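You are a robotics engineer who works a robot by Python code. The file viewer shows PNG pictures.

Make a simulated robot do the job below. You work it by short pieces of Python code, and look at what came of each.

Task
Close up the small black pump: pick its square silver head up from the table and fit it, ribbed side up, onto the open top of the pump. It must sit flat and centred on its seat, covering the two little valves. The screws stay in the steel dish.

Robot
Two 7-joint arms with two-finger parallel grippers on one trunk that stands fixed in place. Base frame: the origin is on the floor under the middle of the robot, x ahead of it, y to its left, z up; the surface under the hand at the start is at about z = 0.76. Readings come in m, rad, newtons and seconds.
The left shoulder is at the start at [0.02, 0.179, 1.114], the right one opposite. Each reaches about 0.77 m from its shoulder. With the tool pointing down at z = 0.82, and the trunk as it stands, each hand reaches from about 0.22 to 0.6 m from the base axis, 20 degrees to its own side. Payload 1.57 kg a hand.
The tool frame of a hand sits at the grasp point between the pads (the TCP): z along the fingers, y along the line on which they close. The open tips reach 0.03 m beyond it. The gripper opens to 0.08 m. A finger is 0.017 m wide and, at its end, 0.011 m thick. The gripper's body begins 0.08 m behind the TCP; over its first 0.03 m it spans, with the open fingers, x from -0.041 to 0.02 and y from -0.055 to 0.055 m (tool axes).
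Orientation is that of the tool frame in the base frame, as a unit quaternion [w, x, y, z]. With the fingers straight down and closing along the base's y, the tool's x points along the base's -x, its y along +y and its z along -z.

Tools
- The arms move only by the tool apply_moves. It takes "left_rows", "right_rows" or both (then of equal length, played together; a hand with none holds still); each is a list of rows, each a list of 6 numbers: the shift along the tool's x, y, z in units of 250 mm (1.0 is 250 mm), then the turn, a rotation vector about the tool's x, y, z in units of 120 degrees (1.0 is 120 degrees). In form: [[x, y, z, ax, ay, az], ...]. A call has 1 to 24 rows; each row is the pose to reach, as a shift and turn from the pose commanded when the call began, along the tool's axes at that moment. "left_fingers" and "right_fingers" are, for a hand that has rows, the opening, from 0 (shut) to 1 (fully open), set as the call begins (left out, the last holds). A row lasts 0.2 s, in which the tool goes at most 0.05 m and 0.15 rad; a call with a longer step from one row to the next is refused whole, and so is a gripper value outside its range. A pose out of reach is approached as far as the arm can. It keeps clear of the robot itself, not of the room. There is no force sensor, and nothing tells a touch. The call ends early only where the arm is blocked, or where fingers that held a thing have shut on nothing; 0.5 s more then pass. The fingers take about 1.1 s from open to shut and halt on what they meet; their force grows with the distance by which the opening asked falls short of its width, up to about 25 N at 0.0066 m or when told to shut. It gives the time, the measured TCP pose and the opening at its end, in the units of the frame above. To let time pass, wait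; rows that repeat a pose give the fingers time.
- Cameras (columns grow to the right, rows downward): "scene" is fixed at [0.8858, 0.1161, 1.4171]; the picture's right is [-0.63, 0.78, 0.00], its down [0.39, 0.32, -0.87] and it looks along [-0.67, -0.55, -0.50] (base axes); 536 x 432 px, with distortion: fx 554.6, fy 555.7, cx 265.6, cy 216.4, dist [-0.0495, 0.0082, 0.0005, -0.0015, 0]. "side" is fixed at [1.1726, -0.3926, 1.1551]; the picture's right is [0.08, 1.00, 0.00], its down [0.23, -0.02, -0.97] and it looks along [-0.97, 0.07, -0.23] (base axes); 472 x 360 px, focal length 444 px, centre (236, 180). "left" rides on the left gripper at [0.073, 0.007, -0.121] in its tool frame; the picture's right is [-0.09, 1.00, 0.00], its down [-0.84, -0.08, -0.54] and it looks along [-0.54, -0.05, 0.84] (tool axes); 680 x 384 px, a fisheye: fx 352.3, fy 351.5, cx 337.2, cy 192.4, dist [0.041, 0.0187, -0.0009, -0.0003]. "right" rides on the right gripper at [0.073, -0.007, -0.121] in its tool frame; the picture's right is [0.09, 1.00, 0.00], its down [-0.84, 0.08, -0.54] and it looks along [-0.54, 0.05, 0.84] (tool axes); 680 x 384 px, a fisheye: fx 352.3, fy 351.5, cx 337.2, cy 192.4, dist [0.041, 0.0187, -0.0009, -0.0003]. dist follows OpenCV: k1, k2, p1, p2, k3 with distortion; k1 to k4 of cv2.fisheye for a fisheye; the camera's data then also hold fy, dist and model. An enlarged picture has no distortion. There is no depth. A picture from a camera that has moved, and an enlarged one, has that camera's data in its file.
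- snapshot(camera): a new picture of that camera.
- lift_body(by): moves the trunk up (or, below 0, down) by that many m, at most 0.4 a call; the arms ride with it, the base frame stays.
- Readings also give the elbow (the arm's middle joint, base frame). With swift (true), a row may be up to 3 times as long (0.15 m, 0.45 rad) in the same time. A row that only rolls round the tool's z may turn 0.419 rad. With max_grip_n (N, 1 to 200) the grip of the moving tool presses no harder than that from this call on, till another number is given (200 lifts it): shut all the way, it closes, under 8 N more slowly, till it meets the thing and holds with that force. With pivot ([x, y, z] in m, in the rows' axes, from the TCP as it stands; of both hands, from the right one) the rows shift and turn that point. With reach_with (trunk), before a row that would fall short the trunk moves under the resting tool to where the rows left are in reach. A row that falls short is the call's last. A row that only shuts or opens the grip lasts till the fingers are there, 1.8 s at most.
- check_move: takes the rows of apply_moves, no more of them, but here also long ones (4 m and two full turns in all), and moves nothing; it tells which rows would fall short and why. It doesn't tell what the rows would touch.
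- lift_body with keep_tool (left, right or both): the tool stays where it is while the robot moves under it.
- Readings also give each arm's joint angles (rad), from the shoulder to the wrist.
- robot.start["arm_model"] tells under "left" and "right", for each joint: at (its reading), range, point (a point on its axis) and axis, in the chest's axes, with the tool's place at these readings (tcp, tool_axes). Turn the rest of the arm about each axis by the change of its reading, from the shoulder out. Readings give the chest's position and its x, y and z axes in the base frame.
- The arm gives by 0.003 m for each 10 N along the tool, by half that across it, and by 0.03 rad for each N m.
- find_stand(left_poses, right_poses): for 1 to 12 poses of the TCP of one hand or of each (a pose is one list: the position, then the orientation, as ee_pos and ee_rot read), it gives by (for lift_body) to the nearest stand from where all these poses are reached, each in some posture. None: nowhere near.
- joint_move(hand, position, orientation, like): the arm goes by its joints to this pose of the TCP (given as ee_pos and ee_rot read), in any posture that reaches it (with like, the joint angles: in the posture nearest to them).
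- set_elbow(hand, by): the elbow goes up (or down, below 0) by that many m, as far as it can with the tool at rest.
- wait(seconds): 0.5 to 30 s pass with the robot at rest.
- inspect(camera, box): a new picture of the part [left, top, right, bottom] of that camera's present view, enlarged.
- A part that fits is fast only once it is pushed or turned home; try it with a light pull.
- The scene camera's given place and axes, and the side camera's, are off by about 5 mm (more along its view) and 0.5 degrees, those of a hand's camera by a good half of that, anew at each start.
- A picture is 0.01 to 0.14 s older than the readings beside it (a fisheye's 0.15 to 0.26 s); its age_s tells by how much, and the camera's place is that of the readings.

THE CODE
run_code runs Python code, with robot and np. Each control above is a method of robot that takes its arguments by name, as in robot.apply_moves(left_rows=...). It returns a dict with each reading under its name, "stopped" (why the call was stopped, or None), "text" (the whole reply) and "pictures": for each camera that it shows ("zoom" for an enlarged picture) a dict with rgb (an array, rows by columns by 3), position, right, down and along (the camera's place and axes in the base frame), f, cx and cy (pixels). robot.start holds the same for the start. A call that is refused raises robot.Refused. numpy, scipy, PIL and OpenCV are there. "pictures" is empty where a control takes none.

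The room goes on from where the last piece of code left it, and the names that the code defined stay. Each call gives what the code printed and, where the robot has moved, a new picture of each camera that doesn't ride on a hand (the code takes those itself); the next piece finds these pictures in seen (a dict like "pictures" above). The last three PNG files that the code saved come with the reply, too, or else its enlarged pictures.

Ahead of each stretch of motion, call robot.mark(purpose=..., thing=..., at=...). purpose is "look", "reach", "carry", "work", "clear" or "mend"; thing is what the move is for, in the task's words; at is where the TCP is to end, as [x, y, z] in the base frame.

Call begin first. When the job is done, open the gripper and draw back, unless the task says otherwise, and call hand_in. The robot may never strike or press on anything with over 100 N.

Request:
begin()

```text
The code runs in /workdir/runs/start0.
time: 0.0
left_ee_pos: [0.4612, -0.0351, 1.1688]
left_ee_rot: [0.0, 0.0, 1.0, 0.0]
left_opening: 0.0802
left_joint angles: [2.098, -0.161, -1.51, 0.485, -1.285, 2.011, -2.416]
left_elbow: [0.2645, 0.1059, 1.2554]
right_ee_pos: [0.2937, -0.3819, 1.1656]
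right_ee_rot: [0.0, 0.001, 1.0, 0.001]
right_opening: 0.08
right_joint angles: [0.005, 2.126, 0.396, 1.611, 2.175, -1.888, 0.253]
right_elbow: [0.0433, -0.4207, 1.2757]
trunk travel left (down, up): [-0.167, 0.403]
chest position: [-0.0008, -0.001, 1.1137]
chest axes: [[1.0, -0.0004, 0.0], [0.0004, 1.0, 0.0], [0.0, 0.0, 1.0]]
at 0 s; pictures: scene, side
```

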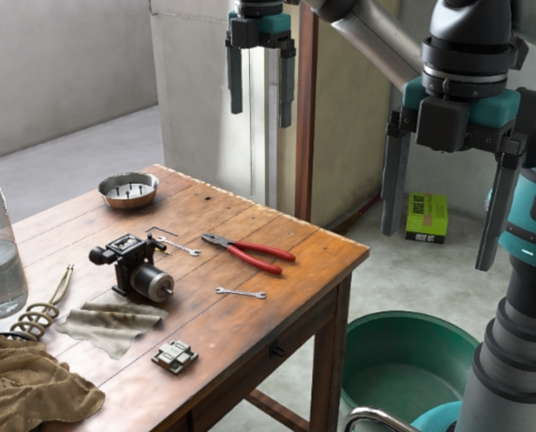

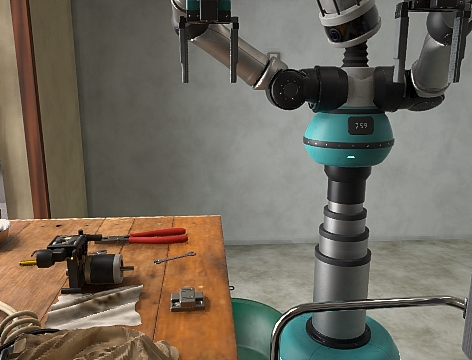

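```python
from PIL import Image
import cv2, json
print(robot.start.keys())
print({k:v for k,v in robot.start.items() if k not in('pictures','text')})
for k,p in robot.start['pictures'].items(): print(k,{a:b for a,b in p.items() if a!='rgb'})
def save(p,n): Image.fromarray(p['rgb'] if isinstance(p,dict) else p).save(n)
def meta(p): return {a:b for a,b in p.items() if a!='rgb'}
z1=robot.inspect(camera='scene',box=[80,215,190,315])['pictures']['zoom']; save(z1,'z1.png')
z2=robot.inspect(camera='scene',box=[135,325,215,390])['pictures']['zoom']; save(z2,'z2.png')
z3=robot.inspect(camera='side',box=[15,215,135,305])['pictures']['zoom']; save(z3,'z3.png')
print(meta(z1), z1['rgb'].shape)
```

```text
dict_keys(['stopped', 'text', 'time', 'left_ee_pos', 'left_ee_rot', 'left_opening', 'left_joint angles', 'left_elbow', 'right_ee_pos', 'right_ee_rot', 'right_opening', 'right_joint angles', 'right_elbow', 'trunk travel left (down, up)', 'chest position', 'chest axes', 'pictures', 'arm_model'])
{'stopped': None, 'time': 0.0, 'left_ee_pos': [0.4612, -0.0351, 1.1688], 'left_ee_rot': [0.0, 0.0, 1.0, 0.0], 'left_opening': 0.0802, 'left_joint angles': [2.098, -0.161, -1.51, 0.485, -1.285, 2.011, -2.416], 'left_elbow': [0.2645, 0.1059, 1.2554], 'right_ee_pos': [0.2937, -0.3819, 1.1656], 'right_ee_rot': [0.0, 0.001, 1.0, 0.001], 'right_opening': 0.08, 'right_joint angles': [0.005, 2.126, 0.396, 1.611, 2.175, -1.888, 0.253], 'right_elbow': [0.0433, -0.4207, 1.2757], 'trunk travel left (down, up)': [-0.167, 0.403], 'chest position': [-0.0008, -0.001, 1.1137], 'chest axes': [[1.0, -0.0004, 0.0], [0.0004, 1.0, 0.0], [0.0, 0.0, 1.0]], 'arm_model': {'left': {'at': [2.09719, -0.16057, -1.50936, 0.48485, -1.28526, 2.00992, -2.41588], 'range': [[-1.15192, 2.96706], [-0.40143, 2.56563], [-2.56563,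 2.56563], [0.03491, 2.51327], [-2.86234, 2.86234], [-2.00713, 2.00713], [-3.00197, 3.00197]], 'point': [[0.02, 0.1132, 0.0], [0.02, 0.1792, 0.0], [0.0946, 0.1653, 0.0433], [0.2638, 0.1048, 0.1436], [0.3375, 0.0757, 0.1875], [0.4611, -0.0341, 0.2654], [0.4612, -0.0341, 0.2104]], 'axis': [[0.0, -1.0, 0.0], [-0.5024, 0.0, 0.8647], [-0.8535, 0.1598, -0.4959], [0.4929, -0.0606, -0.868], [-0.6765, 0.6007, -0.4261], [0.6639, 0.7479, 0.0003], [-0.001, 0.0005, 1.0]], 'slides': [False, False, False, False, False, False, False], 'tcp': [0.4613, -0.0342, 0.0554], 'tool_axes': [[-1.0, 0.0002, -0.001], [0.0002, 1.0, -0.0005], [0.001, -0.0005, -1.0]]}, 'right': {'at': [0.00524, 2.12511, 0.39689, 1.61042, 2.17381, -1.88845, 0.25342], 'range': [[-1.15192, 2.96706], [-0.40143, 2.56563], [-2.56563, 2.56563], [0.03491, 2.51327], [-2.86234, 2.86234], [-2.00713, 2.00713], [-3.00197, 3.00197]], 'point': [[0.02, -0.1132, 0.0], [0.02, -0.1792, 0.0], [0.0198, -0.2535, 0.046], [0.0452, -0.421, 0.1627], [0.1253, -0.4245, 0.2049], [0.2935, -0.3812, 0.262], [0.2935, -0.3812, 0.207]], 'axis': [[0.0, -1.0, 0.0], [-1.0, 0.0, -0.0053], [-0.0028, -0.8502, 0.5264], [-0.3907, 0.4855, 0.7821], [0.9199, 0.237, 0.3123], [0.2494, -0.9684, 0.0005], [0.0001, -0.0005, -1.0]], 'slides': [False, False, False, False, False, False, False], 'tcp': [0.2935, -0.3813, 0.052], 'tool_axes': [[-1.0, 0.0014, -0.0001], [0.0014, 1.0, -0.0005], [0.0001, -0.0005, -1.0]]}}}
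scene {'position': array([0.8858, 0.1161, 1.4171]), 'right': array([-0.6305,  0.7762,  0.    ]), 'down': array([ 0.3893,  0.3163, -0.8651]), 'along': array([-0.6715, -0.5454, -0.5016]), 'f': 554.6, 'cx': 265.6, 'cy': 216.4, 'fy': 555.7, 'dist': array([-0.0495,  0.0082,  0.0005, -0.0015,  0.    ]), 'model': 'radial', 'age_s': 0.051}
right {'position': array([ 0.2204, -0.3889,  1.287 ]), 'right': array([-9.210e-02,  9.957e-01, -3.000e-04]), 'down': array([0.8366, 0.0775, 0.5423]), 'along': array([ 0.5401,  0.0496, -0.8402]), 'f': 352.3, 'cx': 337.2, 'cy': 192.4, 'fy': 351.5, 'dist': array([ 0.041 ,  0.0187, -0.0009, -0.0003]), 'model': 'fisheye', 'age_s': 0.236}
left {'position': array([ 0.3886, -0.0275,  1.2907]), 'right': array([ 0.0937,  0.9956, -0.0018]), 'down': array([ 0.8367, -0.0778,  0.5421]), 'along': array([ 0.5395, -0.0522, -0.8403]), 'f': 352.3, 'cx': 337.2, 'cy': 192.4, 'fy': 351.5, 'dist': array([ 0.041 ,  0.0187, -0.0009, -0.0003]), 'model': 'fisheye', 'age_s': 0.216}
side {'position': array([ 1.1726, -0.3926,  1.1551]), 'right': array([0.0753, 0.9972, 0.    ]), 'down': array([ 0.2336, -0.0176, -0.9722]), 'along': array([-0.9694,  0.0732, -0.2342]), 'f': 443.9, 'cx': 236.0, 'cy': 180.0, 'age_s': 0.027}
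{'position': array([0.8858, 0.1161, 1.4171]), 'right': array([-0.6305,  0.7762,  0.    ]), 'down': array([ 0.3893,  0.3163, -0.8651]), 'along': array([-0.6715, -0.5454, -0.5016]), 'f': 2398.7, 'cx': 834.8, 'cy': 6.0, 'age_s': 0.051} (434, 536, 3)
at 0 s; pictures: z1.png, z2.png, z3.png
```

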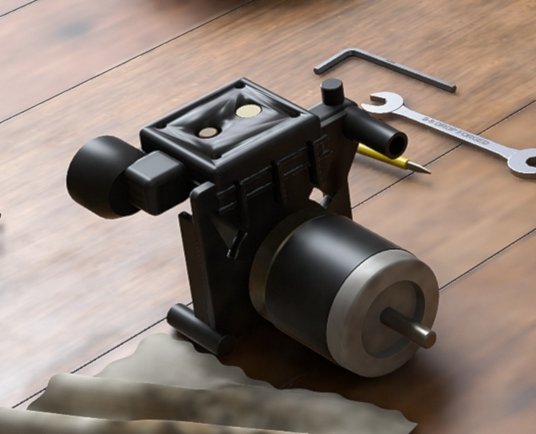

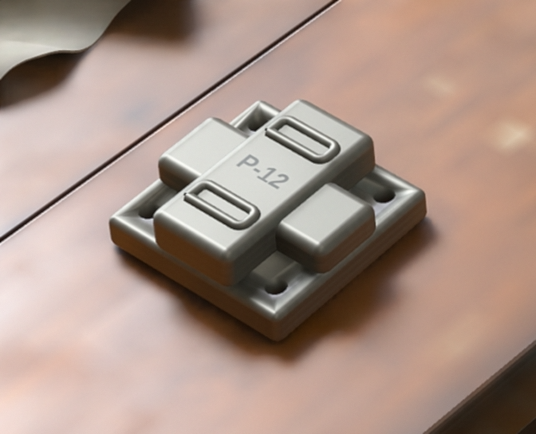

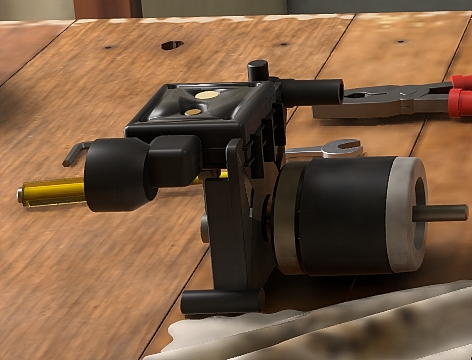

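```python
z4=robot.inspect(camera='side',box=[155,275,220,325])['pictures']['zoom']; save(z4,'z4.png')
save(robot.start['pictures']['right'],'r.png');save(robot.start['pictures']['left'],'l.png')
```

```text
at 0 s; pictures: z4.png, r.png, l.png
```

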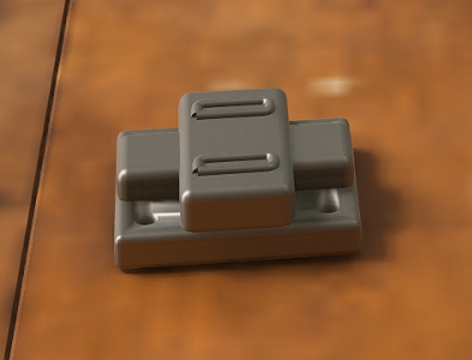

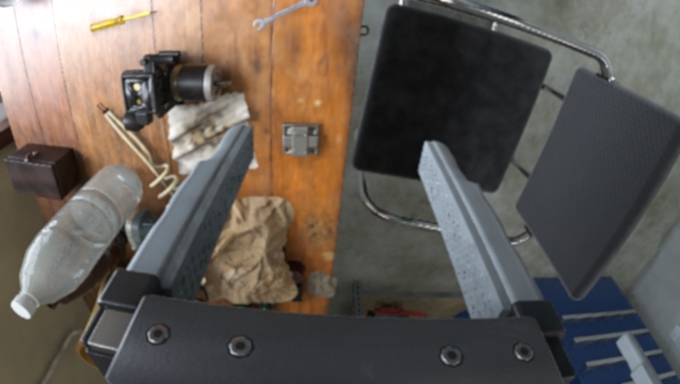

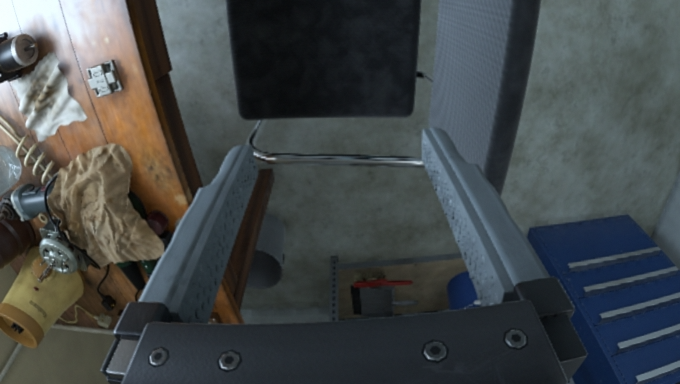

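```python
z5=robot.inspect(camera='right',box=[270,118,335,162])['pictures']['zoom']; save(z5,'z5.png')
z6=robot.inspect(camera='right',box=[105,45,195,135])['pictures']['zoom']; save(z6,'z6.png')
z7=robot.inspect(camera='left',box=[75,55,135,102])['pictures']['zoom']; save(z7,'z7.png')
for z in (z2,z3,z4,z5,z6,z7): print(meta(z), z['rgb'].shape)
```

```text
{'position': array([0.8858, 0.1161, 1.4171]), 'right': array([-0.6305,  0.7762,  0.    ]), 'down': array([ 0.3893,  0.3163, -0.8651]), 'along': array([-0.6715, -0.5454, -0.5016]), 'f': 3660.2, 'cx': 868.3, 'cy': -716.5, 'age_s': 0.051} (434, 536, 3)
{'position': array([ 1.1726, -0.3926,  1.1551]), 'right': array([0.0753, 0.9972, 0.    ]), 'down': array([ 0.2336, -0.0176, -0.9722]), 'along': array([-0.9694,  0.0732, -0.2342]), 'f': 1746.0, 'cx': 869.3, 'cy': -134.7, 'age_s': 0.027} (360, 472, 3)
{'position': array([ 1.1726, -0.3926,  1.1551]), 'right': array([0.0753, 0.9972, 0.    ]), 'down': array([ 0.2336, -0.0176, -0.9722]), 'along': array([-0.9694,  0.0732, -0.2342]), 'f': 3196.0, 'cx': 585.2, 'cy': -684.0, 'age_s': 0.027} (360, 472, 3)
{'position': array([ 0.2204, -0.3889,  1.287 ]), 'right': array([-9.210e-02,  9.957e-01, -3.000e-04]), 'down': array([0.8366, 0.0775, 0.5423]), 'along': array([ 0.5401,  0.0496, -0.8402]), 'f': 2536.7, 'cx': 595.4, 'cy': 724.6, 'age_s': 0.236} (680, 680, 3)
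{'position': array([ 0.2204, -0.3889,  1.287 ]), 'right': array([-9.210e-02,  9.957e-01, -3.000e-04]), 'down': array([0.8366, 0.0775, 0.5423]), 'along': array([ 0.5401,  0.0496, -0.8402]), 'f': 1825.0, 'cx': 1459.3, 'cy': 962.0, 'age_s': 0.236} (680, 680, 3)
{'position': array([ 0.3886, -0.0275,  1.2907]), 'right': array([ 0.0937,  0.9956, -0.0018]), 'down': array([ 0.8367, -0.0778,  0.5421]), 'along': array([ 0.5395, -0.0522, -0.8403]), 'f': 2378.2, 'cx': 2221.5, 'cy': 1268.5, 'age_s': 0.216} (680, 680, 3)
at 0 s; pictures: z5.png, z6.png, z7.png
```

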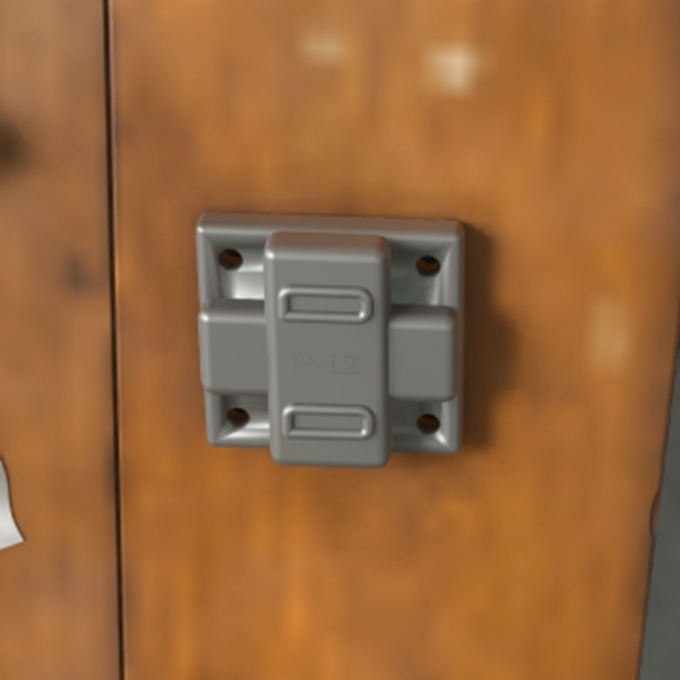

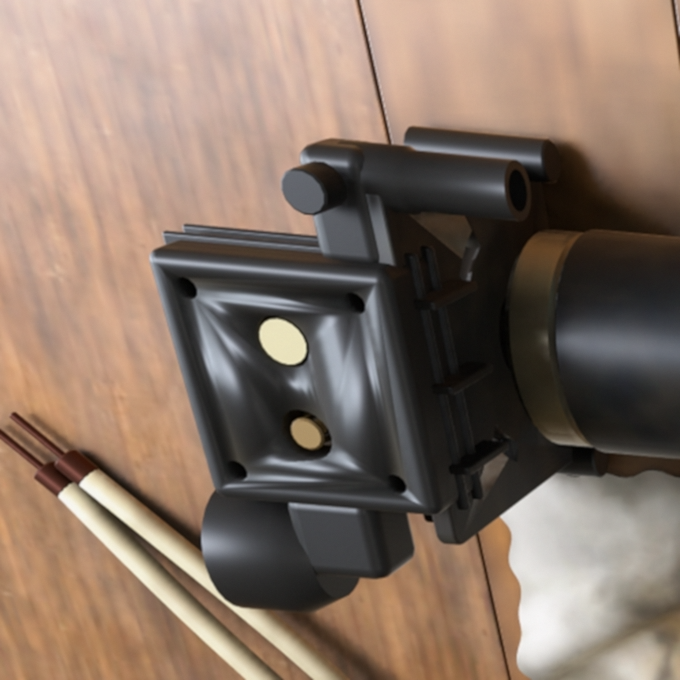

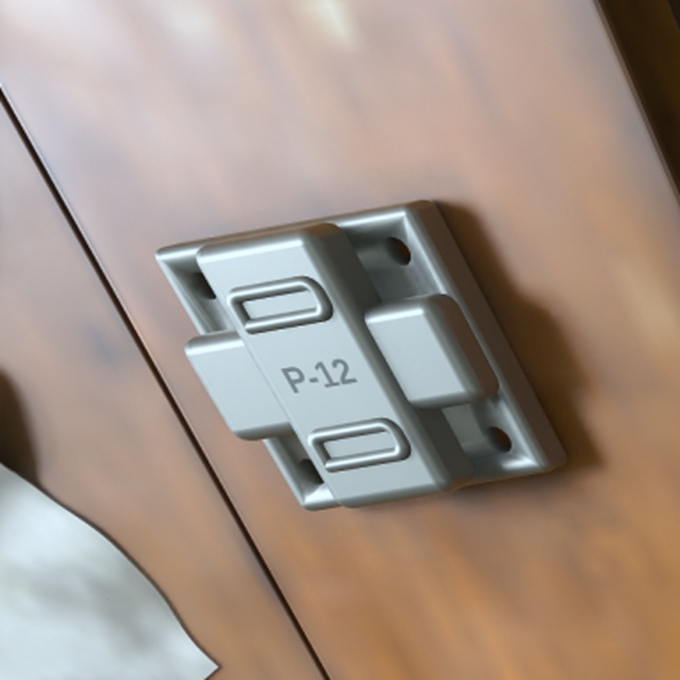

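```python
def ray(p,u,v):
    d=p['along']+p['right']*(u-p['cx'])/p['f']+p['down']*(v-p['cy'])/p.get('fy',p['f'])
    return np.array(p['position']),d/np.linalg.norm(d)
def proj(p,X):
    d=np.asarray(X)-p['position']
    z=d@p['along']
    return np.stack([p['cx']+p['f']*(d@p['right'])/z,p['cy']+p.get('fy',p['f'])*(d@p['down'])/z],-1)
def tri(obs):
    A=np.zeros((3,3));b=np.zeros(3)
    rs=[ray(*o) for o in obs]
    for o,d in rs:
        M=np.eye(3)-np.outer(d,d);A+=M;b+=M@o
    X=np.linalg.solve(A,b)
    return X,[round(float(np.linalg.norm(np.cross(X-o,d)))*1000,1) for o,d in rs]
def onz(p,u,v,z):
    o,d=ray(p,u,v);return o+d*(z-o[2])/d[2]
np.set_printoptions(precision=4,suppress=True)
print('text',tri([(z2,263,172),(z4,233,134),(z5,326,364),(z7,319,375)]))
print('text hands',tri([(z5,326,364),(z7,319,375)]))
print('hole +y -x',tri([(z2,383,195),(z5,429,265),(z7,398,250)]))
print('hole +y +x',tri([(z2,275,286),(z5,429,423),(z7,497,438)]))
print('A',tri([(z1,248,111),(z3,207,95),(z6,283,341)]))
print('B',tri([(z1,208,132),(z3,193,112),(z6,306,433)]))
for n,o in dict(c1=[(z1,243,78),(z3,166,85),(z6,152,254)],c2=[(z1,319,117),(z3,271,82),(z6,381,268)],c3=[(z1,216,167),(z3,243,123),(z6,424,507)],c4=[(z1,141,130),(z3,126,127),(z6,217,492)]).items(): print(n,tri(o))
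```

```text
text (array([ 0.4603, -0.425 ,  0.7791]), [4.5, 1.0, 1.6, 4.0])
text hands (array([ 0.4603, -0.4268,  0.7809]), [2.0, 2.0])
hole +y -x (array([ 0.4401, -0.4052,  0.767 ]), [3.9, 1.0, 4.3])
hole +y +x (array([ 0.478 , -0.4031,  0.7671]), [3.8, 0.9, 4.1])
A (array([ 0.3547, -0.6522,  0.8471]), [3.6, 1.8, 2.1])
B (array([ 0.3765, -0.6524,  0.8469]), [3.5, 1.8, 2.0])
c1 (array([ 0.3376, -0.677 ,  0.8465]), [3.7, 1.7, 2.4])
c2 (array([ 0.3363, -0.6264,  0.8456]), [3.9, 2.3, 2.0])
c3 (array([ 0.3922, -0.6263,  0.8475]), [3.2, 1.3, 3.1])
c4 (array([ 0.3934, -0.6775,  0.8467]), [4.0, 2.0, 2.3])
at 0 s; pictures: none, as the robot has not moved
```

```python
print('holes head'); 
for uv in [(231,259),(429,265),(429,423),(238,416)]: print(onz(z5,*uv,0.766))
print('plate')
for uv in [(197,214),(464,222),(461,453),(207,446)]: print(onz(z5,*uv,0.766))
print('bar')
for uv in [(265,236),(389,240),(389,466),(272,463)]: print(onz(z5,*uv,0.779))
print('wings')
for uv in [(199,305),(457,313),(456,400),(202,393)]: print(onz(z5,*uv,0.776))
print('seat holes')
for uv in [(187,288),(357,302),(397,484),(236,470)]: print(onz(z6,*uv,0.847))
print('seat')
for uv in [(150,252),(385,266),(428,511),(216,493)]: print(onz(z6,*uv,0.847))
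print('side z4')
for uv in [(115,238),(362,220),(117,269),(360,250),(183,200),(292,193),(185,232),(292,225)]:
    o,d=ray(z4,*uv); print(uv,o+d*(0.487-o[0])/d[0])
za=robot.inspect(camera='scene',box=[95,225,160,275])['pictures']['zoom']; save(za,'za.png')
zb=robot.inspect(camera='side',box=[35,225,105,270])['pictures']['zoom']; save(zb,'zb.png')
im=Image.fromarray(robot.start['pictures']['right']['rgb']).resize((1360,768),Image.LANCZOS); im.save('r2.png')
```

```text
holes head
[ 0.4421 -0.4486  0.766 ]
[ 0.4395 -0.4054  0.766 ]
[ 0.4776 -0.4033  0.766 ]
[ 0.4799 -0.4465  0.766 ]
plate
[ 0.4323 -0.4561  0.766 ]
[ 0.4288 -0.3984  0.766 ]
[ 0.4845 -0.3955  0.766 ]
[ 0.4881 -0.4534  0.766 ]
bar
[ 0.4307 -0.44    0.779 ]
[ 0.4291 -0.4138  0.779 ]
[ 0.4827 -0.4112  0.779 ]
[ 0.4843 -0.4373  0.779 ]
wings
[ 0.4491 -0.4542  0.776 ]
[ 0.4458 -0.3984  0.776 ]
[ 0.4665 -0.3973  0.776 ]
[ 0.47   -0.4534  0.776 ]
seat holes
[ 0.3453 -0.6736  0.847 ]
[ 0.3449 -0.6351  0.847 ]
[ 0.3882 -0.6354  0.847 ]
[ 0.3883 -0.6739  0.847 ]
seat
[ 0.3379 -0.6798  0.847 ]
[ 0.3361 -0.6268  0.847 ]
[ 0.3945 -0.6293  0.847 ]
[ 0.3947 -0.6803  0.847 ]
side z4
(115, 238) [ 0.487  -0.4516  0.7687]
(362, 220) [ 0.487  -0.3937  0.7709]
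(117, 269) [ 0.487  -0.4514  0.7606]
(360, 250) [ 0.487  -0.3943  0.7631]
(183, 200) [ 0.487  -0.4355  0.7778]
(292, 193) [ 0.487  -0.41    0.7786]
(185, 232) [ 0.487  -0.4352  0.7695]
(292, 225) [ 0.487  -0.4101  0.7703]
at 0 s; pictures: za.png, zb.png, r2.png
```

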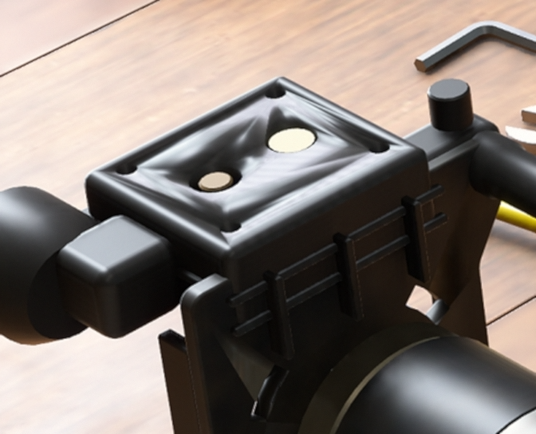

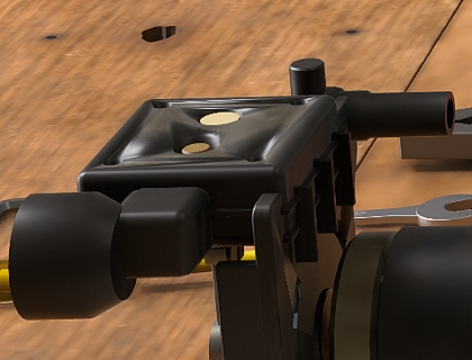

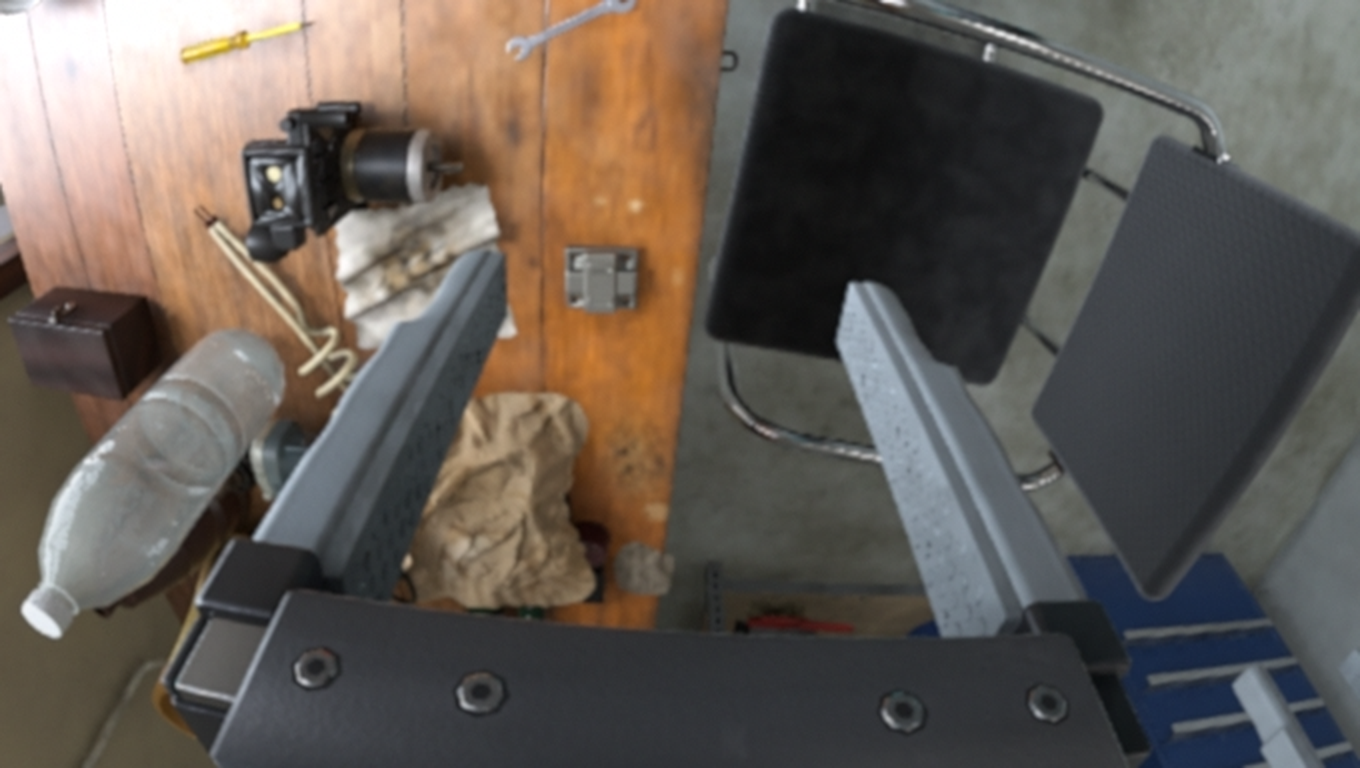

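```python
from scipy.spatial.transform import Rotation as Rot
def q2R(q): return Rot.from_quat([q[1],q[2],q[3],q[0]]).as_matrix()
def R2q(R):
    x,y,z,w=Rot.from_matrix(R).as_quat(); return [float(w),float(x),float(y),float(z)]
R0=np.diag([-1.,1,-1])
def Rz(a): return Rot.from_euler('z',a,degrees=True).as_matrix()
def Ry(a): return Rot.from_euler('y',a,degrees=True).as_matrix()
def toolR(yaw,lean): return Rz(yaw)@Ry(-lean)@R0   # lean>0: fingers point toward yaw-rotated +x
print(toolR(0,20)[:,2])
seat=np.array([0.3655,-0.653,0.847]); head=np.array([0.46,-0.426,0.760])
for yaw,leans in [(0,[0,5,10,15,20,25]),(-90,[0,5,10,15,20]),(90,[0,-10,-15]),(180,[-15,-20])]:
    for l in leans:
        R=toolR(yaw,l); p=seat+[0,0,0.005]-0.03*R[:,2]
        r=robot.find_stand(right_poses=[list(map(float,p))+R2q(R)])
        print(yaw,l,r['text'][:200])
AM=robot.start['arm_model']['right']
P=np.array(AM['point']); print(np.linalg.norm(P[3]-P[1]),np.linalg.norm(P[5]-P[3]))
```

```text
[ 0.342   0.     -0.9397]
0 0 by: None
0 5 by: None
0 10 by: None
0 15 by: None
0 20 by: None
0 25 by: None
-90 0 by: None
-90 5 by: None
-90 10 by: None
-90 15 by: None
-90 20 by: 0.0
90 0 by: None
90 -10 by: None
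90 -15 by: None
180 -15 by: None
180 -20 by: None
0.29252960533935707 0.2703653454124622
at 0 s; pictures: scene, side
```

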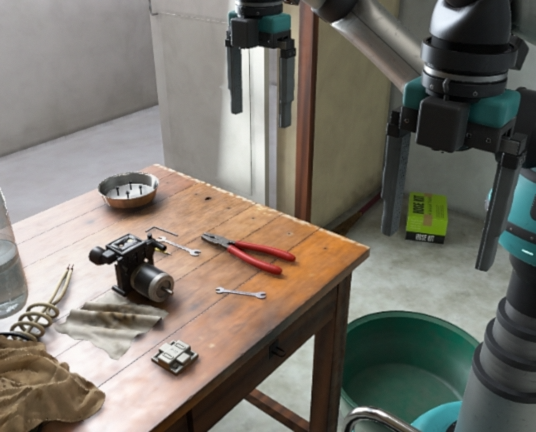

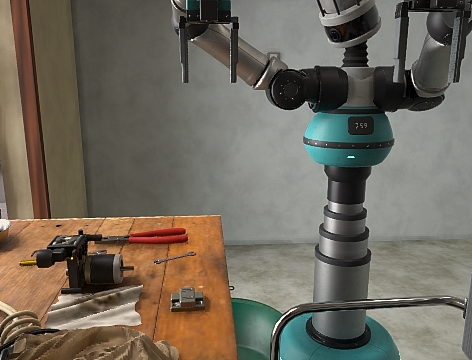

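```python
print('knob top',tri([(za,449,89),(zb,307,63),(z6,304,190)]))
print('A',tri([(za,292,139),(zb,220,118),(z6,283,341)]))
print('B',tri([(za,215,180),(zb,196,147),(z6,306,433)]))
print('block corner',tri([(za,104,277),(zb,178,207),(z6,372,566)]))
print('block corner2',tri([(za,170,242),(zb,205,190),(z6,362,512)]))
# bottle
def undist(p,u,v):
    K=np.array([[p['f'],0,p['cx']],[0,p.get('fy',p['f']),p['cy']],[0,0,1]])
    pt=np.array([[[u,v]]],float)
    if p.get('model')=='fisheye': n=cv2.fisheye.undistortPoints(pt,K,np.array(p['dist']))[0,0]
    elif 'dist' in p: n=cv2.undistortPoints(pt,K,np.array(p['dist']))[0,0]
    else: return u,v
    return n[0]*K[0,0]+K[0,2],n[1]*K[1,1]+K[1,2]
pr=robot.start['pictures']['right']; ps=robot.start['pictures']['scene']
b=onz(pr,*undist(pr,120,186),0.77); print('bottle base',b, onz(ps,*undist(ps,5,305),0.76))
o,d=ray(pr,*undist(pr,22,308)); 
for z in (0.95,1.0,1.05,1.1): print(o+d*(z-o[2])/d[2])
def fk(q,chest=np.array(robot.start['chest position'])):
    T=np.eye(4); pts=[]
    for i in range(7):
        a=np.array(AM['axis'][i]);a/=np.linalg.norm(a);p=np.array(AM['point'][i])
        pts.append(T[:3,:3]@p+T[:3,3]+chest)
        R=Rot.from_rotvec(a*(q[i]-AM['at'][i])).as_matrix();M=np.eye(4);M[:3,:3]=R;M[:3,3]=p-R@p
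        T=T@M
    return T[:3,:3]@np.array(AM['tcp'])+T[:3,3]+chest,T[:3,:3]@np.array(AM['tool_axes']).T,np.array(pts)
for e in (0.035,0.2,0.4,0.6,0.8,1.0):
    q=list(AM['at']);q[3]=e;_,_,pts=fk(q);print(e,np.linalg.norm(pts[5]-pts[1]))
```

```text
knob top (array([ 0.3194, -0.637 ,  0.8503]), [3.7, 1.9, 2.2])
A (array([ 0.3545, -0.6521,  0.8473]), [3.5, 1.8, 2.1])
B (array([ 0.3765, -0.6523,  0.847 ]), [3.6, 1.9, 2.0])
block corner (array([ 0.4119, -0.6469,  0.8426]), [4.5, 3.1, 1.8])
block corner2 (array([ 0.3964, -0.6449,  0.843 ]), [3.6, 1.2, 2.8])
bottle base [ 0.5769 -0.7788  0.77  ] [ 0.5682 -0.7685  0.76  ]
[ 0.7967 -1.0199  0.95  ]
[ 0.7112 -0.9262  1.    ]
[ 0.6257 -0.8326  1.05  ]
[ 0.5402 -0.739   1.1   ]
0.035 0.5609357120324818
0.2 0.5628946553418991
0.4 0.5601443239504824
0.6 0.5518060878037668
0.8 0.5379636709732216
1.0 0.5187561229838671
at 0 s; pictures: none, as the robot has not moved
```

```python
f1=robot.inspect(camera='scene',box=[210,55,310,135])['pictures']['zoom']; save(f1,'f1.png')
f2=robot.inspect(camera='side',box=[168,28,252,92])['pictures']['zoom']; save(f2,'f2.png')
f3=robot.inspect(camera='right',box=[200,60,480,260])['pictures']['zoom']; save(f3,'f3.png')
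tcp=np.array(robot.start['right_ee_pos'])
for f in (f1,f2,f3):
    print([proj(f,tcp+[sx*0.0085,sy*0.04,-0.03]).round(1).tolist() for sy in(-1,1) for sx in(-1,1)])
```

```text
[[160.0, 299.2], [119.7, 315.1], [383.7, 362.3], [344.5, 380.0]]
[[104.4, 311.2], [102.8, 312.4], [335.4, 310.9], [338.2, 312.0]]
[[143.7, 273.4], [146.7, 346.8], [526.3, 306.4], [509.0, 376.4]]
at 0 s; pictures: f1.png, f2.png, f3.png
```

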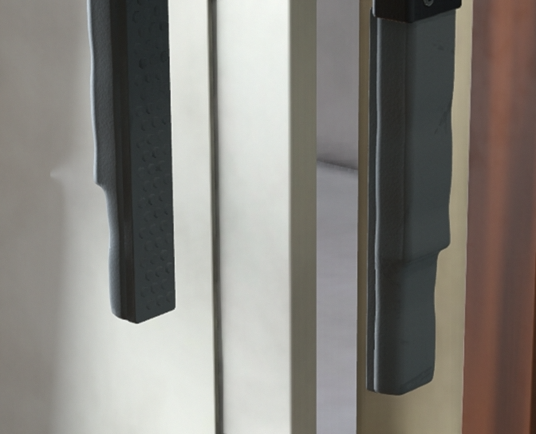

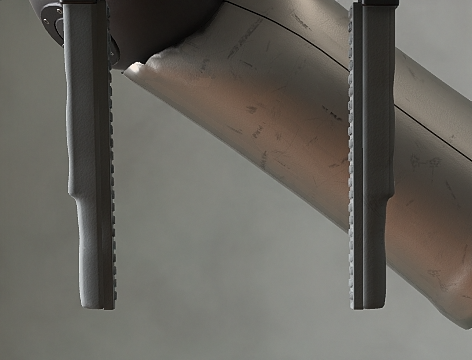

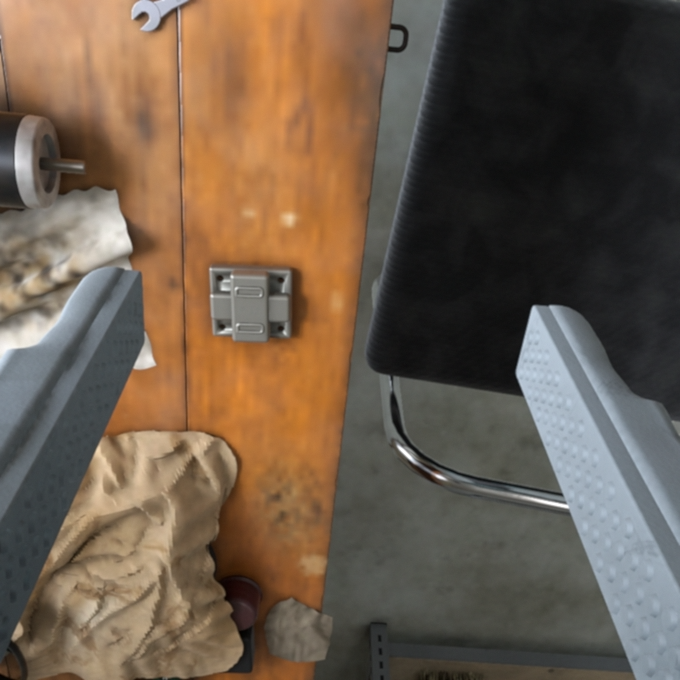

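```python
from scipy.spatial.transform import Slerp
cmd_p=np.array(robot.start['right_ee_pos']); cmd_R=q2R(robot.start['right_ee_rot'])
def rows_for(poses):
    out=[]
    for p,R in poses:
        out.append([float(v) for v in np.r_[cmd_R.T@(p-cmd_p)/0.25, Rot.from_matrix(cmd_R.T@R).as_rotvec(degrees=True)/120]])
    return out
def tip2tcp(t,R): return np.asarray(t)-0.03*R[:,2]
def line(p1,R1,n,p0=None,R0_=None,ease=True):
    p0=cmd_p if p0 is None else p0; Ra=cmd_R if R0_ is None else R0_
    sl=Slerp([0,1],Rot.from_matrix([Ra,R1])); out=[]
    for i in range(1,n+1):
        s=i/n
        if ease: s=s*s*(3-2*s)
        out.append((p0+(p1-p0)*s,sl(s).as_matrix()))
    return out
def go(poses,**kw):
    global cmd_p,cmd_R,last
    r=robot.apply_moves(right_rows=rows_for(poses),**kw); last=r
    cmd_p,cmd_R=poses[-1][0].copy(),poses[-1][1].copy()
    print('stopped',r['stopped'],'t',r['time'],'pos',r['right_ee_pos'],'err mm',(np.array(r['right_ee_pos'])-cmd_p)*1000,'rot err deg',Rot.from_matrix(q2R(r['right_ee_rot'])@cmd_R.T).as_rotvec(degrees=True),'open',r['right_opening'])
    print(r['right_joint angles'],r['right_elbow'],r.get('chest position'))
    return r
LEAN=25
Rg=toolR(3.3,LEAN); Rp=toolR(-90.4,LEAN)
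pg=tip2tcp([0.46,-0.426,0.766],Rg); pp=tip2tcp([0.366,-0.654,0.853],Rp)
path=[(pg-0.06*Rg[:,2],Rg),(pg,Rg),(pg+[0,0,0.14],Rg),(pp+[0,0,0.05],Rp),(pp,Rp),(pp-0.1*Rp[:,2],Rp)]
print(robot.check_move(right_rows=rows_for(path))['text'])
```

```text
every row is in reach
at 0 s; pictures: scene, side
```

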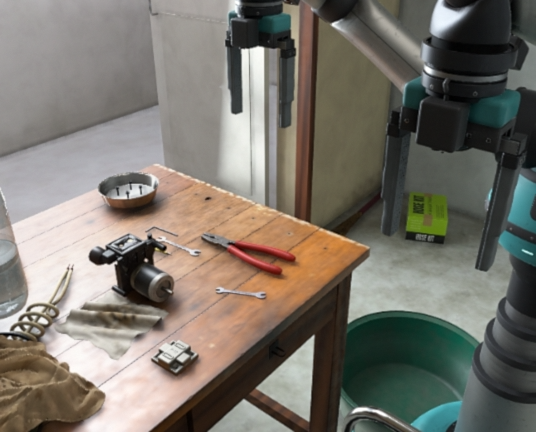

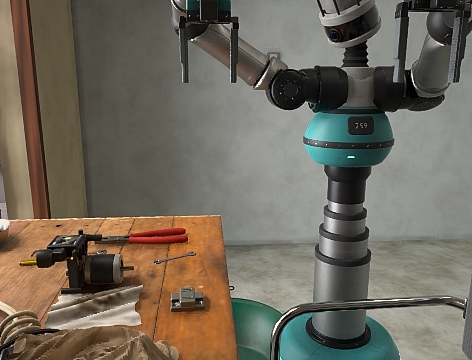

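```python
robot.mark(purpose='reach',thing='square silver pump head',at=[float(v) for v in pg])
pre=pg-0.05*Rg[:,2]
r1=go(line(pre,Rg,13),right_fingers=1.0)
s1=robot.snapshot(camera='right'); 
h1=s1['pictures']['right']; print(meta(h1))
Image.fromarray(h1['rgb']).resize((1360,768),Image.LANCZOS).save('h1.png')
```

```text
stopped None t 3.1 pos [0.4255, -0.4278, 0.837] err mm [-0.7466  0.1462 -1.5046] rot err deg [-0.1362  0.0379 -0.0431] open 0.08
[-0.756, 1.866, 0.257, 1.688, 1.628, -0.609, 0.243] [0.1027, -0.4578, 1.1591] [-0.0011, -0.0011, 1.1134]
{'position': array([ 0.3089, -0.4416,  0.9183]), 'right': array([-0.1425,  0.9889, -0.043 ]), 'down': array([0.5223, 0.1119, 0.8453]), 'along': array([ 0.8408,  0.098 , -0.5324]), 'f': 352.3, 'cx': 337.2, 'cy': 192.4, 'fy': 351.5, 'dist': array([ 0.041 ,  0.0187, -0.0009, -0.0003]), 'model': 'fisheye', 'age_s': 0.245}
at 3 s; pictures: scene, side, h1.png
```

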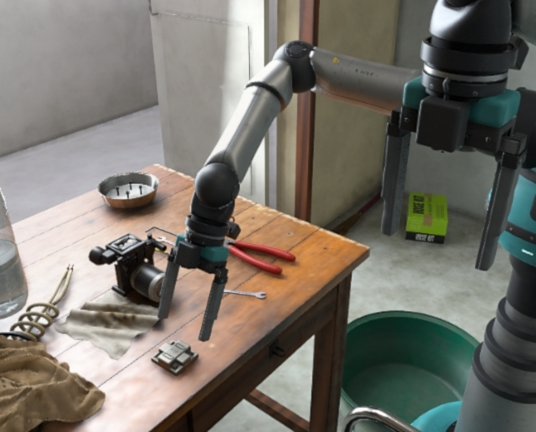

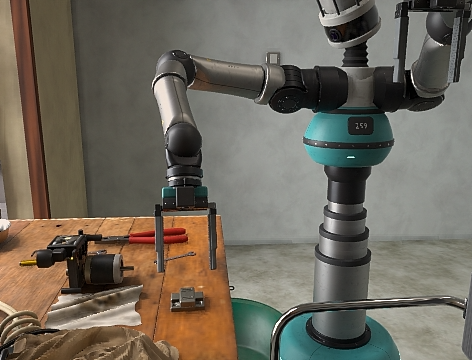

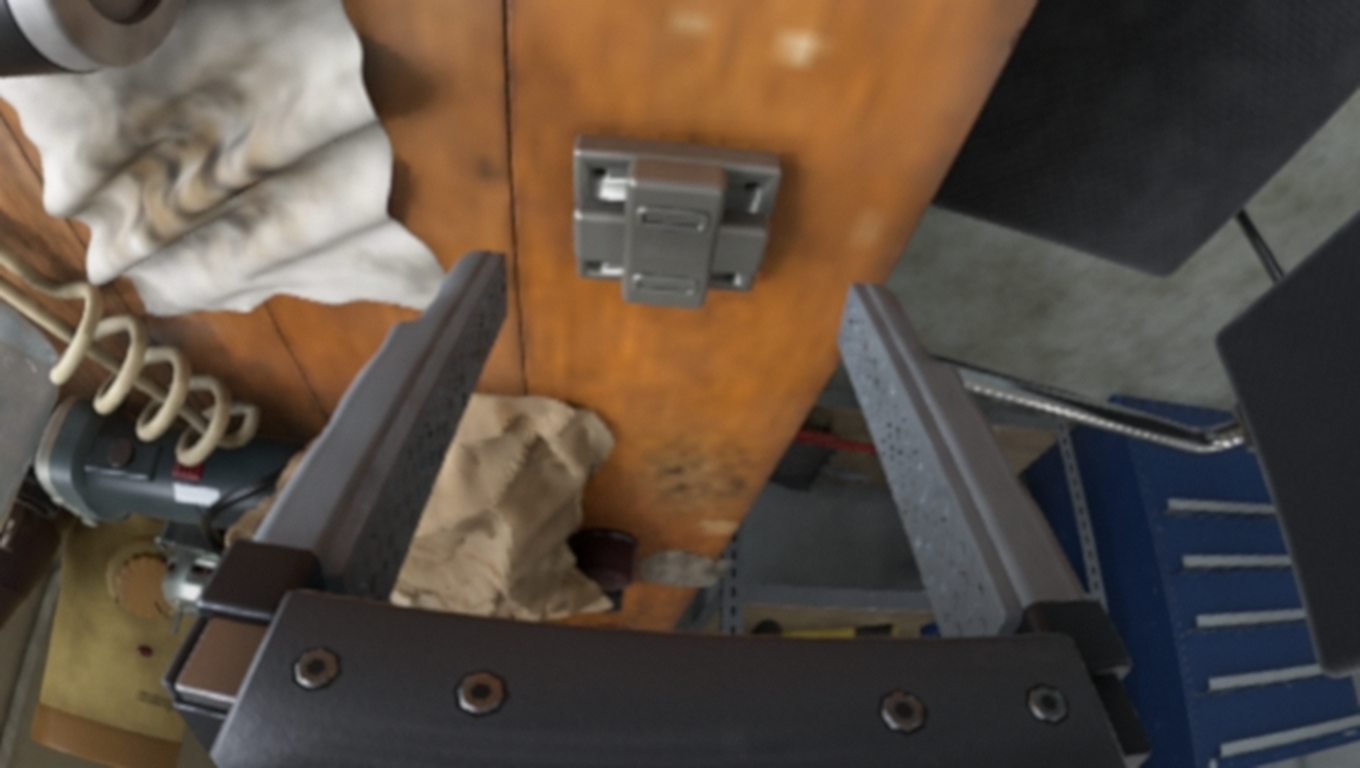

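```python
g1=robot.inspect(camera='right',box=[275,50,400,175])['pictures']['zoom']; save(g1,'g1.png')
g2=robot.inspect(camera='side',box=[138,245,236,320])['pictures']['zoom']
g3=robot.inspect(camera='scene',box=[130,300,230,381])['pictures']['zoom']
def big(p,n,s=2,pts=(),lines=()):
    im=np.ascontiguousarray(cv2.resize(p['rgb'],None,fx=s,fy=s,interpolation=cv2.INTER_CUBIC))
    for X in pts:
        u,v=proj(p,X)*s; cv2.drawMarker(im,(int(round(u)),int(round(v))),(255,0,0),cv2.MARKER_CROSS,9,1)
    for L in lines:
        uv=np.round(proj(p,np.array(L))*s*16).astype(np.int32); cv2.polylines(im,[uv],True,(0,255,0),1,cv2.LINE_AA,4)
    Image.fromarray(im).save(n)
def corners(r):
    p=np.array(r['right_ee_pos']);R=q2R(r['right_ee_rot']);w=r['right_opening']/2+0.001
    return [p+R@np.array([sx*0.0082,sy*w,0.03]) for sy in(-1,1) for sx in(1,-1)]
big(g2,'g2.png',pts=corners(r1));big(g3,'g3.png',pts=corners(r1))
print(corners(r1))
```

```text
[array([ 0.433 , -0.4685,  0.8064]), array([ 0.4479, -0.4676,  0.8134]), array([ 0.4284, -0.3866,  0.8062]), array([ 0.4432, -0.3858,  0.8132])]
at 3 s; pictures: g1.png, g2.png, g3.png
```

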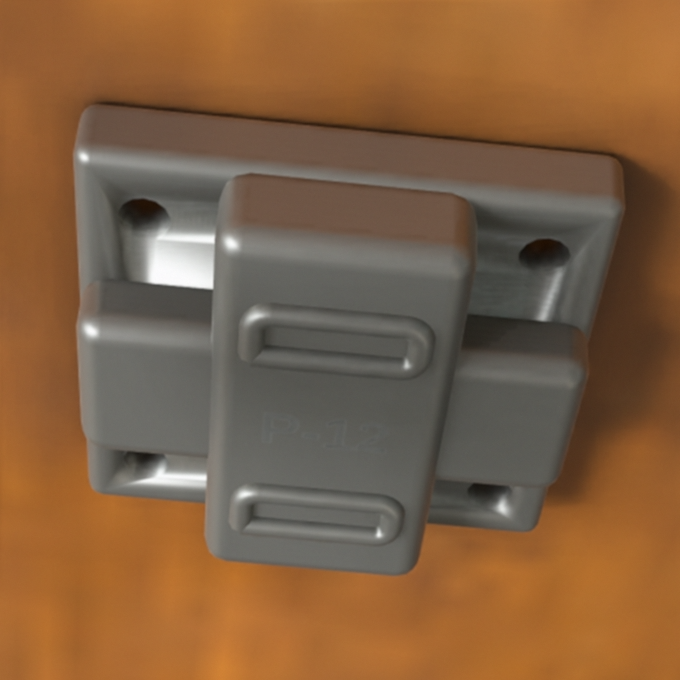

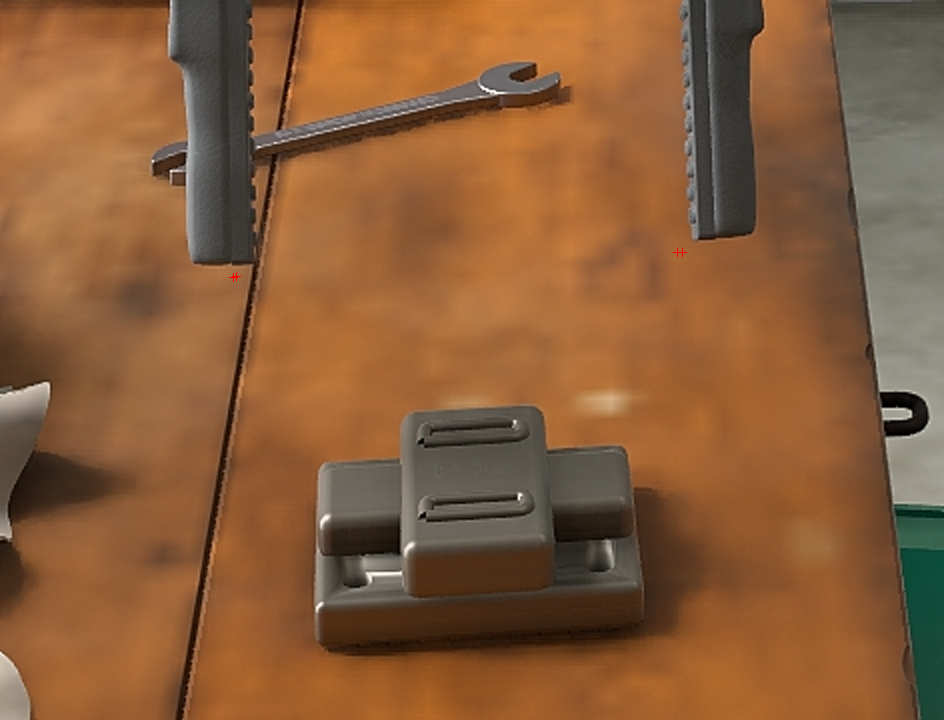

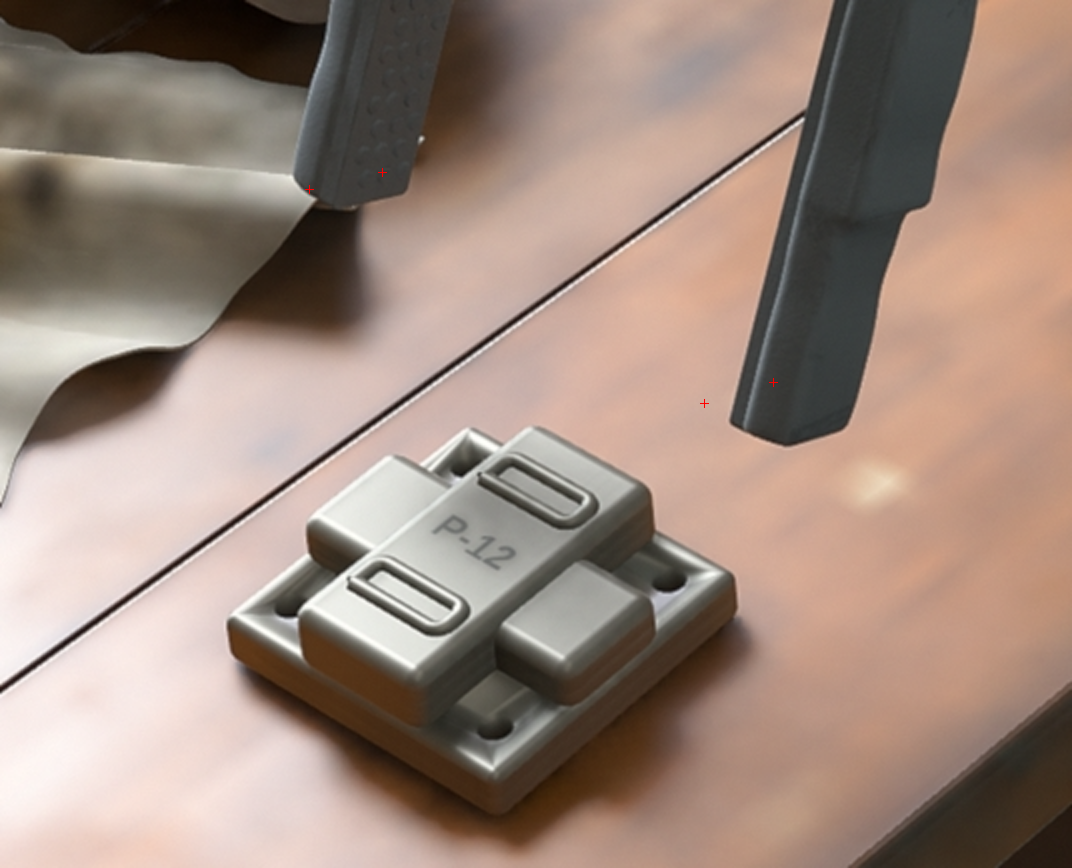

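```python
from scipy.optimize import least_squares
CAMS=['scene','side','right','left']
def corr(p,e):
    C=np.stack([p['right'],p['down'],p['along']],1); U,_,Vt=np.linalg.svd(C); C=U@Vt
    C2=C@Rot.from_rotvec(e[3:]).as_matrix()
    q=dict(p); q.update(position=p['position']+C@e[:3],right=C2[:,0],down=C2[:,1],along=C2[:,2]); return q
c0=corners(robot.start); c1=corners(r1)
known=[('scene',g3,c1[0],204,96),('scene',g3,c1[1],168,104.5),('scene',g3,c1[3],365,211.5),('side',g2,c1[1],125.5,131.5),('side',g2,c1[3],347.5,119.5),
('scene',f1,c0[0],175,309),('scene',f1,c0[1],137,324),('scene',f1,c0[3],367,389),('side',f2,c0[1],113,309),('side',f2,c0[3],353,309),
('right',f3,c0[0],141,272),('right',f3,c0[1],144,343),('right',f3,c0[2],533,306),('right',f3,c0[3],516,373)]
pts=dict(
text=[('right',g1,323,433),('scene',g3,237,271.5),('side',g2,237,234),('right',z5,326,364),('left',z7,319,375)],
h1=[('right',g1,144,217),('right',z5,231,259)],
h2=[('right',g1,544,256),('right',z5,429,265),('left',z7,398,250),('scene',g3,334.5,290.5)],
h3=[('right',g1,490,491),('right',z5,429,423),('left',z7,497,438),('scene',g3,247,363.5)],
h4=[('right',g1,144,460),('right',z5,238,416)],
r1=[('right',g1,336,342),('right',z5,326,304),('left',z7,279,305),('scene',g3,269,245),('side',g2,236.5,216)],
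r2=[('right',g1,316,514),('right',z5,329,422),('left',z7,358,445),('scene',g3,204.5,297.5),('side',g2,238.5,252.5)],
A=[('scene',za,292,139),('side',zb,220,118),('right',z6,283,341)],
B=[('scene',za,215,180),('side',zb,196,147),('right',z6,306,433)],
knob=[('scene',za,449,89),('side',zb,307,63),('right',z6,304,190)])
def BA():
    names=list(pts); X0=np.concatenate([tri([o[1:] for o in pts[n]])[0] for n in names])
    def res(x):
        E={c:x[6*i:6*i+6] for i,c in enumerate(CAMS)}; out=[]
        for c in CAMS:
            s=1 if c in('scene','side') else 0.55
            out+=list(E[c]/(s*np.array([.003,.003,.005,.005,.005,.005])))
        def one(c,p,X,u,v,sig):
            q=corr(p,E[c]); d=(X-q['position'])@q['along']; return list((proj(q,X)-[u,v])*d/p['f']/sig)
        for c,p,X,u,v in known: out+=one(c,p,X,u,v,0.0006)
        for i,n in enumerate(names):
            for c,p,u,v in pts[n]: out+=one(c,p,x[24+3*i:27+3*i],u,v,0.0004 if c in('scene','side') else 0.0003+0.0012*np.linalg.norm(X0[3*i:3*i+3]-p['position']))
        return np.array(out)
    s=least_squares(res,np.r_[np.zeros(24),X0],x_scale=0.001)
    E={c:s.x[6*i:6*i+6] for i,c in enumerate(CAMS)}; X={n:s.x[24+3*i:27+3*i] for i,n in enumerate(names)}
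    sd=np.sqrt(np.diag(np.linalg.inv(s.jac.T@s.jac)))
    print('rms',np.sqrt(np.mean(s.fun**2)),'max',np.abs(s.fun).max())
    for c in CAMS: print(c,E[c][:3]*1000,np.degrees(E[c][3:]))
    for i,n in enumerate(names): print(n,X[n],(sd[24+3*i:27+3*i]*1000).round(1))
    return E,X
E,X=BA()
hc=(X['h1']+X['h2']+X['h3']+X['h4'])/4; d=X['h2']+X['h3']-X['h1']-X['h4']; hyaw=np.degrees(np.arctan2(d[1],d[0]))-90
d2=X['h3']+X['h4']-X['h1']-X['h2']
print(hc,hyaw,np.linalg.norm(d)/2,np.linalg.norm(d2)/2,np.degrees(np.arctan2(d2[1],d2[0])))
def rect(c,yaw,a,b,z): return [np.r_[c[:2],z]+Rz(yaw)@np.array([sx*a/2,sy*b/2,0]) for sx,sy in[(-1,-1),(-1,1),(1,1),(1,-1)]]
L=[rect(hc,hyaw,0.052,0.058,hc[2]),rect(hc,hyaw,0.052,0.058,0.760)]
big(corr(g1,E['right']),'g1.png',1.5,lines=L);big(corr(g2,E['side']),'g2.png',lines=L);big(corr(g3,E['scene']),'g3.png',lines=L)
```

```text
rms 0.3409818520906561 max 1.1166437105836984
scene [-1.3316  0.5252  1.3225] [ 0.2351 -0.2395 -0.115 ]
side [-1.9615  0.7075 -2.3643] [-0.0562 -0.0964 -0.1903]
right [ 0.4038  0.185  -0.2413] [-0.0839 -0.1759  0.0266]
left [ 0.7863 -1.0522  0.4578] [0.0756 0.0709 0.0909]
text [ 0.4608 -0.4274  0.7777] [0.4 0.4 0.4]
h1 [ 0.4427 -0.45    0.7672] [2.3 0.6 2.9]
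h2 [ 0.4403 -0.4067  0.7671] [0.5 0.4 0.5]
h3 [ 0.4785 -0.4046  0.7674] [0.5 0.5 0.5]
h4 [ 0.4798 -0.448   0.7687] [2.2 0.6 2.3]
r1 [ 0.4467 -0.428   0.7777] [0.4 0.4 0.4]
r2 [ 0.4748 -0.4264  0.7779] [0.5 0.4 0.4]
A [ 0.3559 -0.6564  0.8466] [0.8 0.7 0.6]
B [ 0.3781 -0.6564  0.8464] [0.8 0.6 0.6]
knob [ 0.3209 -0.6412  0.8497] [0.8 0.7 0.6]
[ 0.4603 -0.4273  0.7676] 2.380633966203092 0.04344863758342654 0.03773837426351079 3.162300394538485
at 3 s; pictures: g1.png, g2.png, g3.png
```

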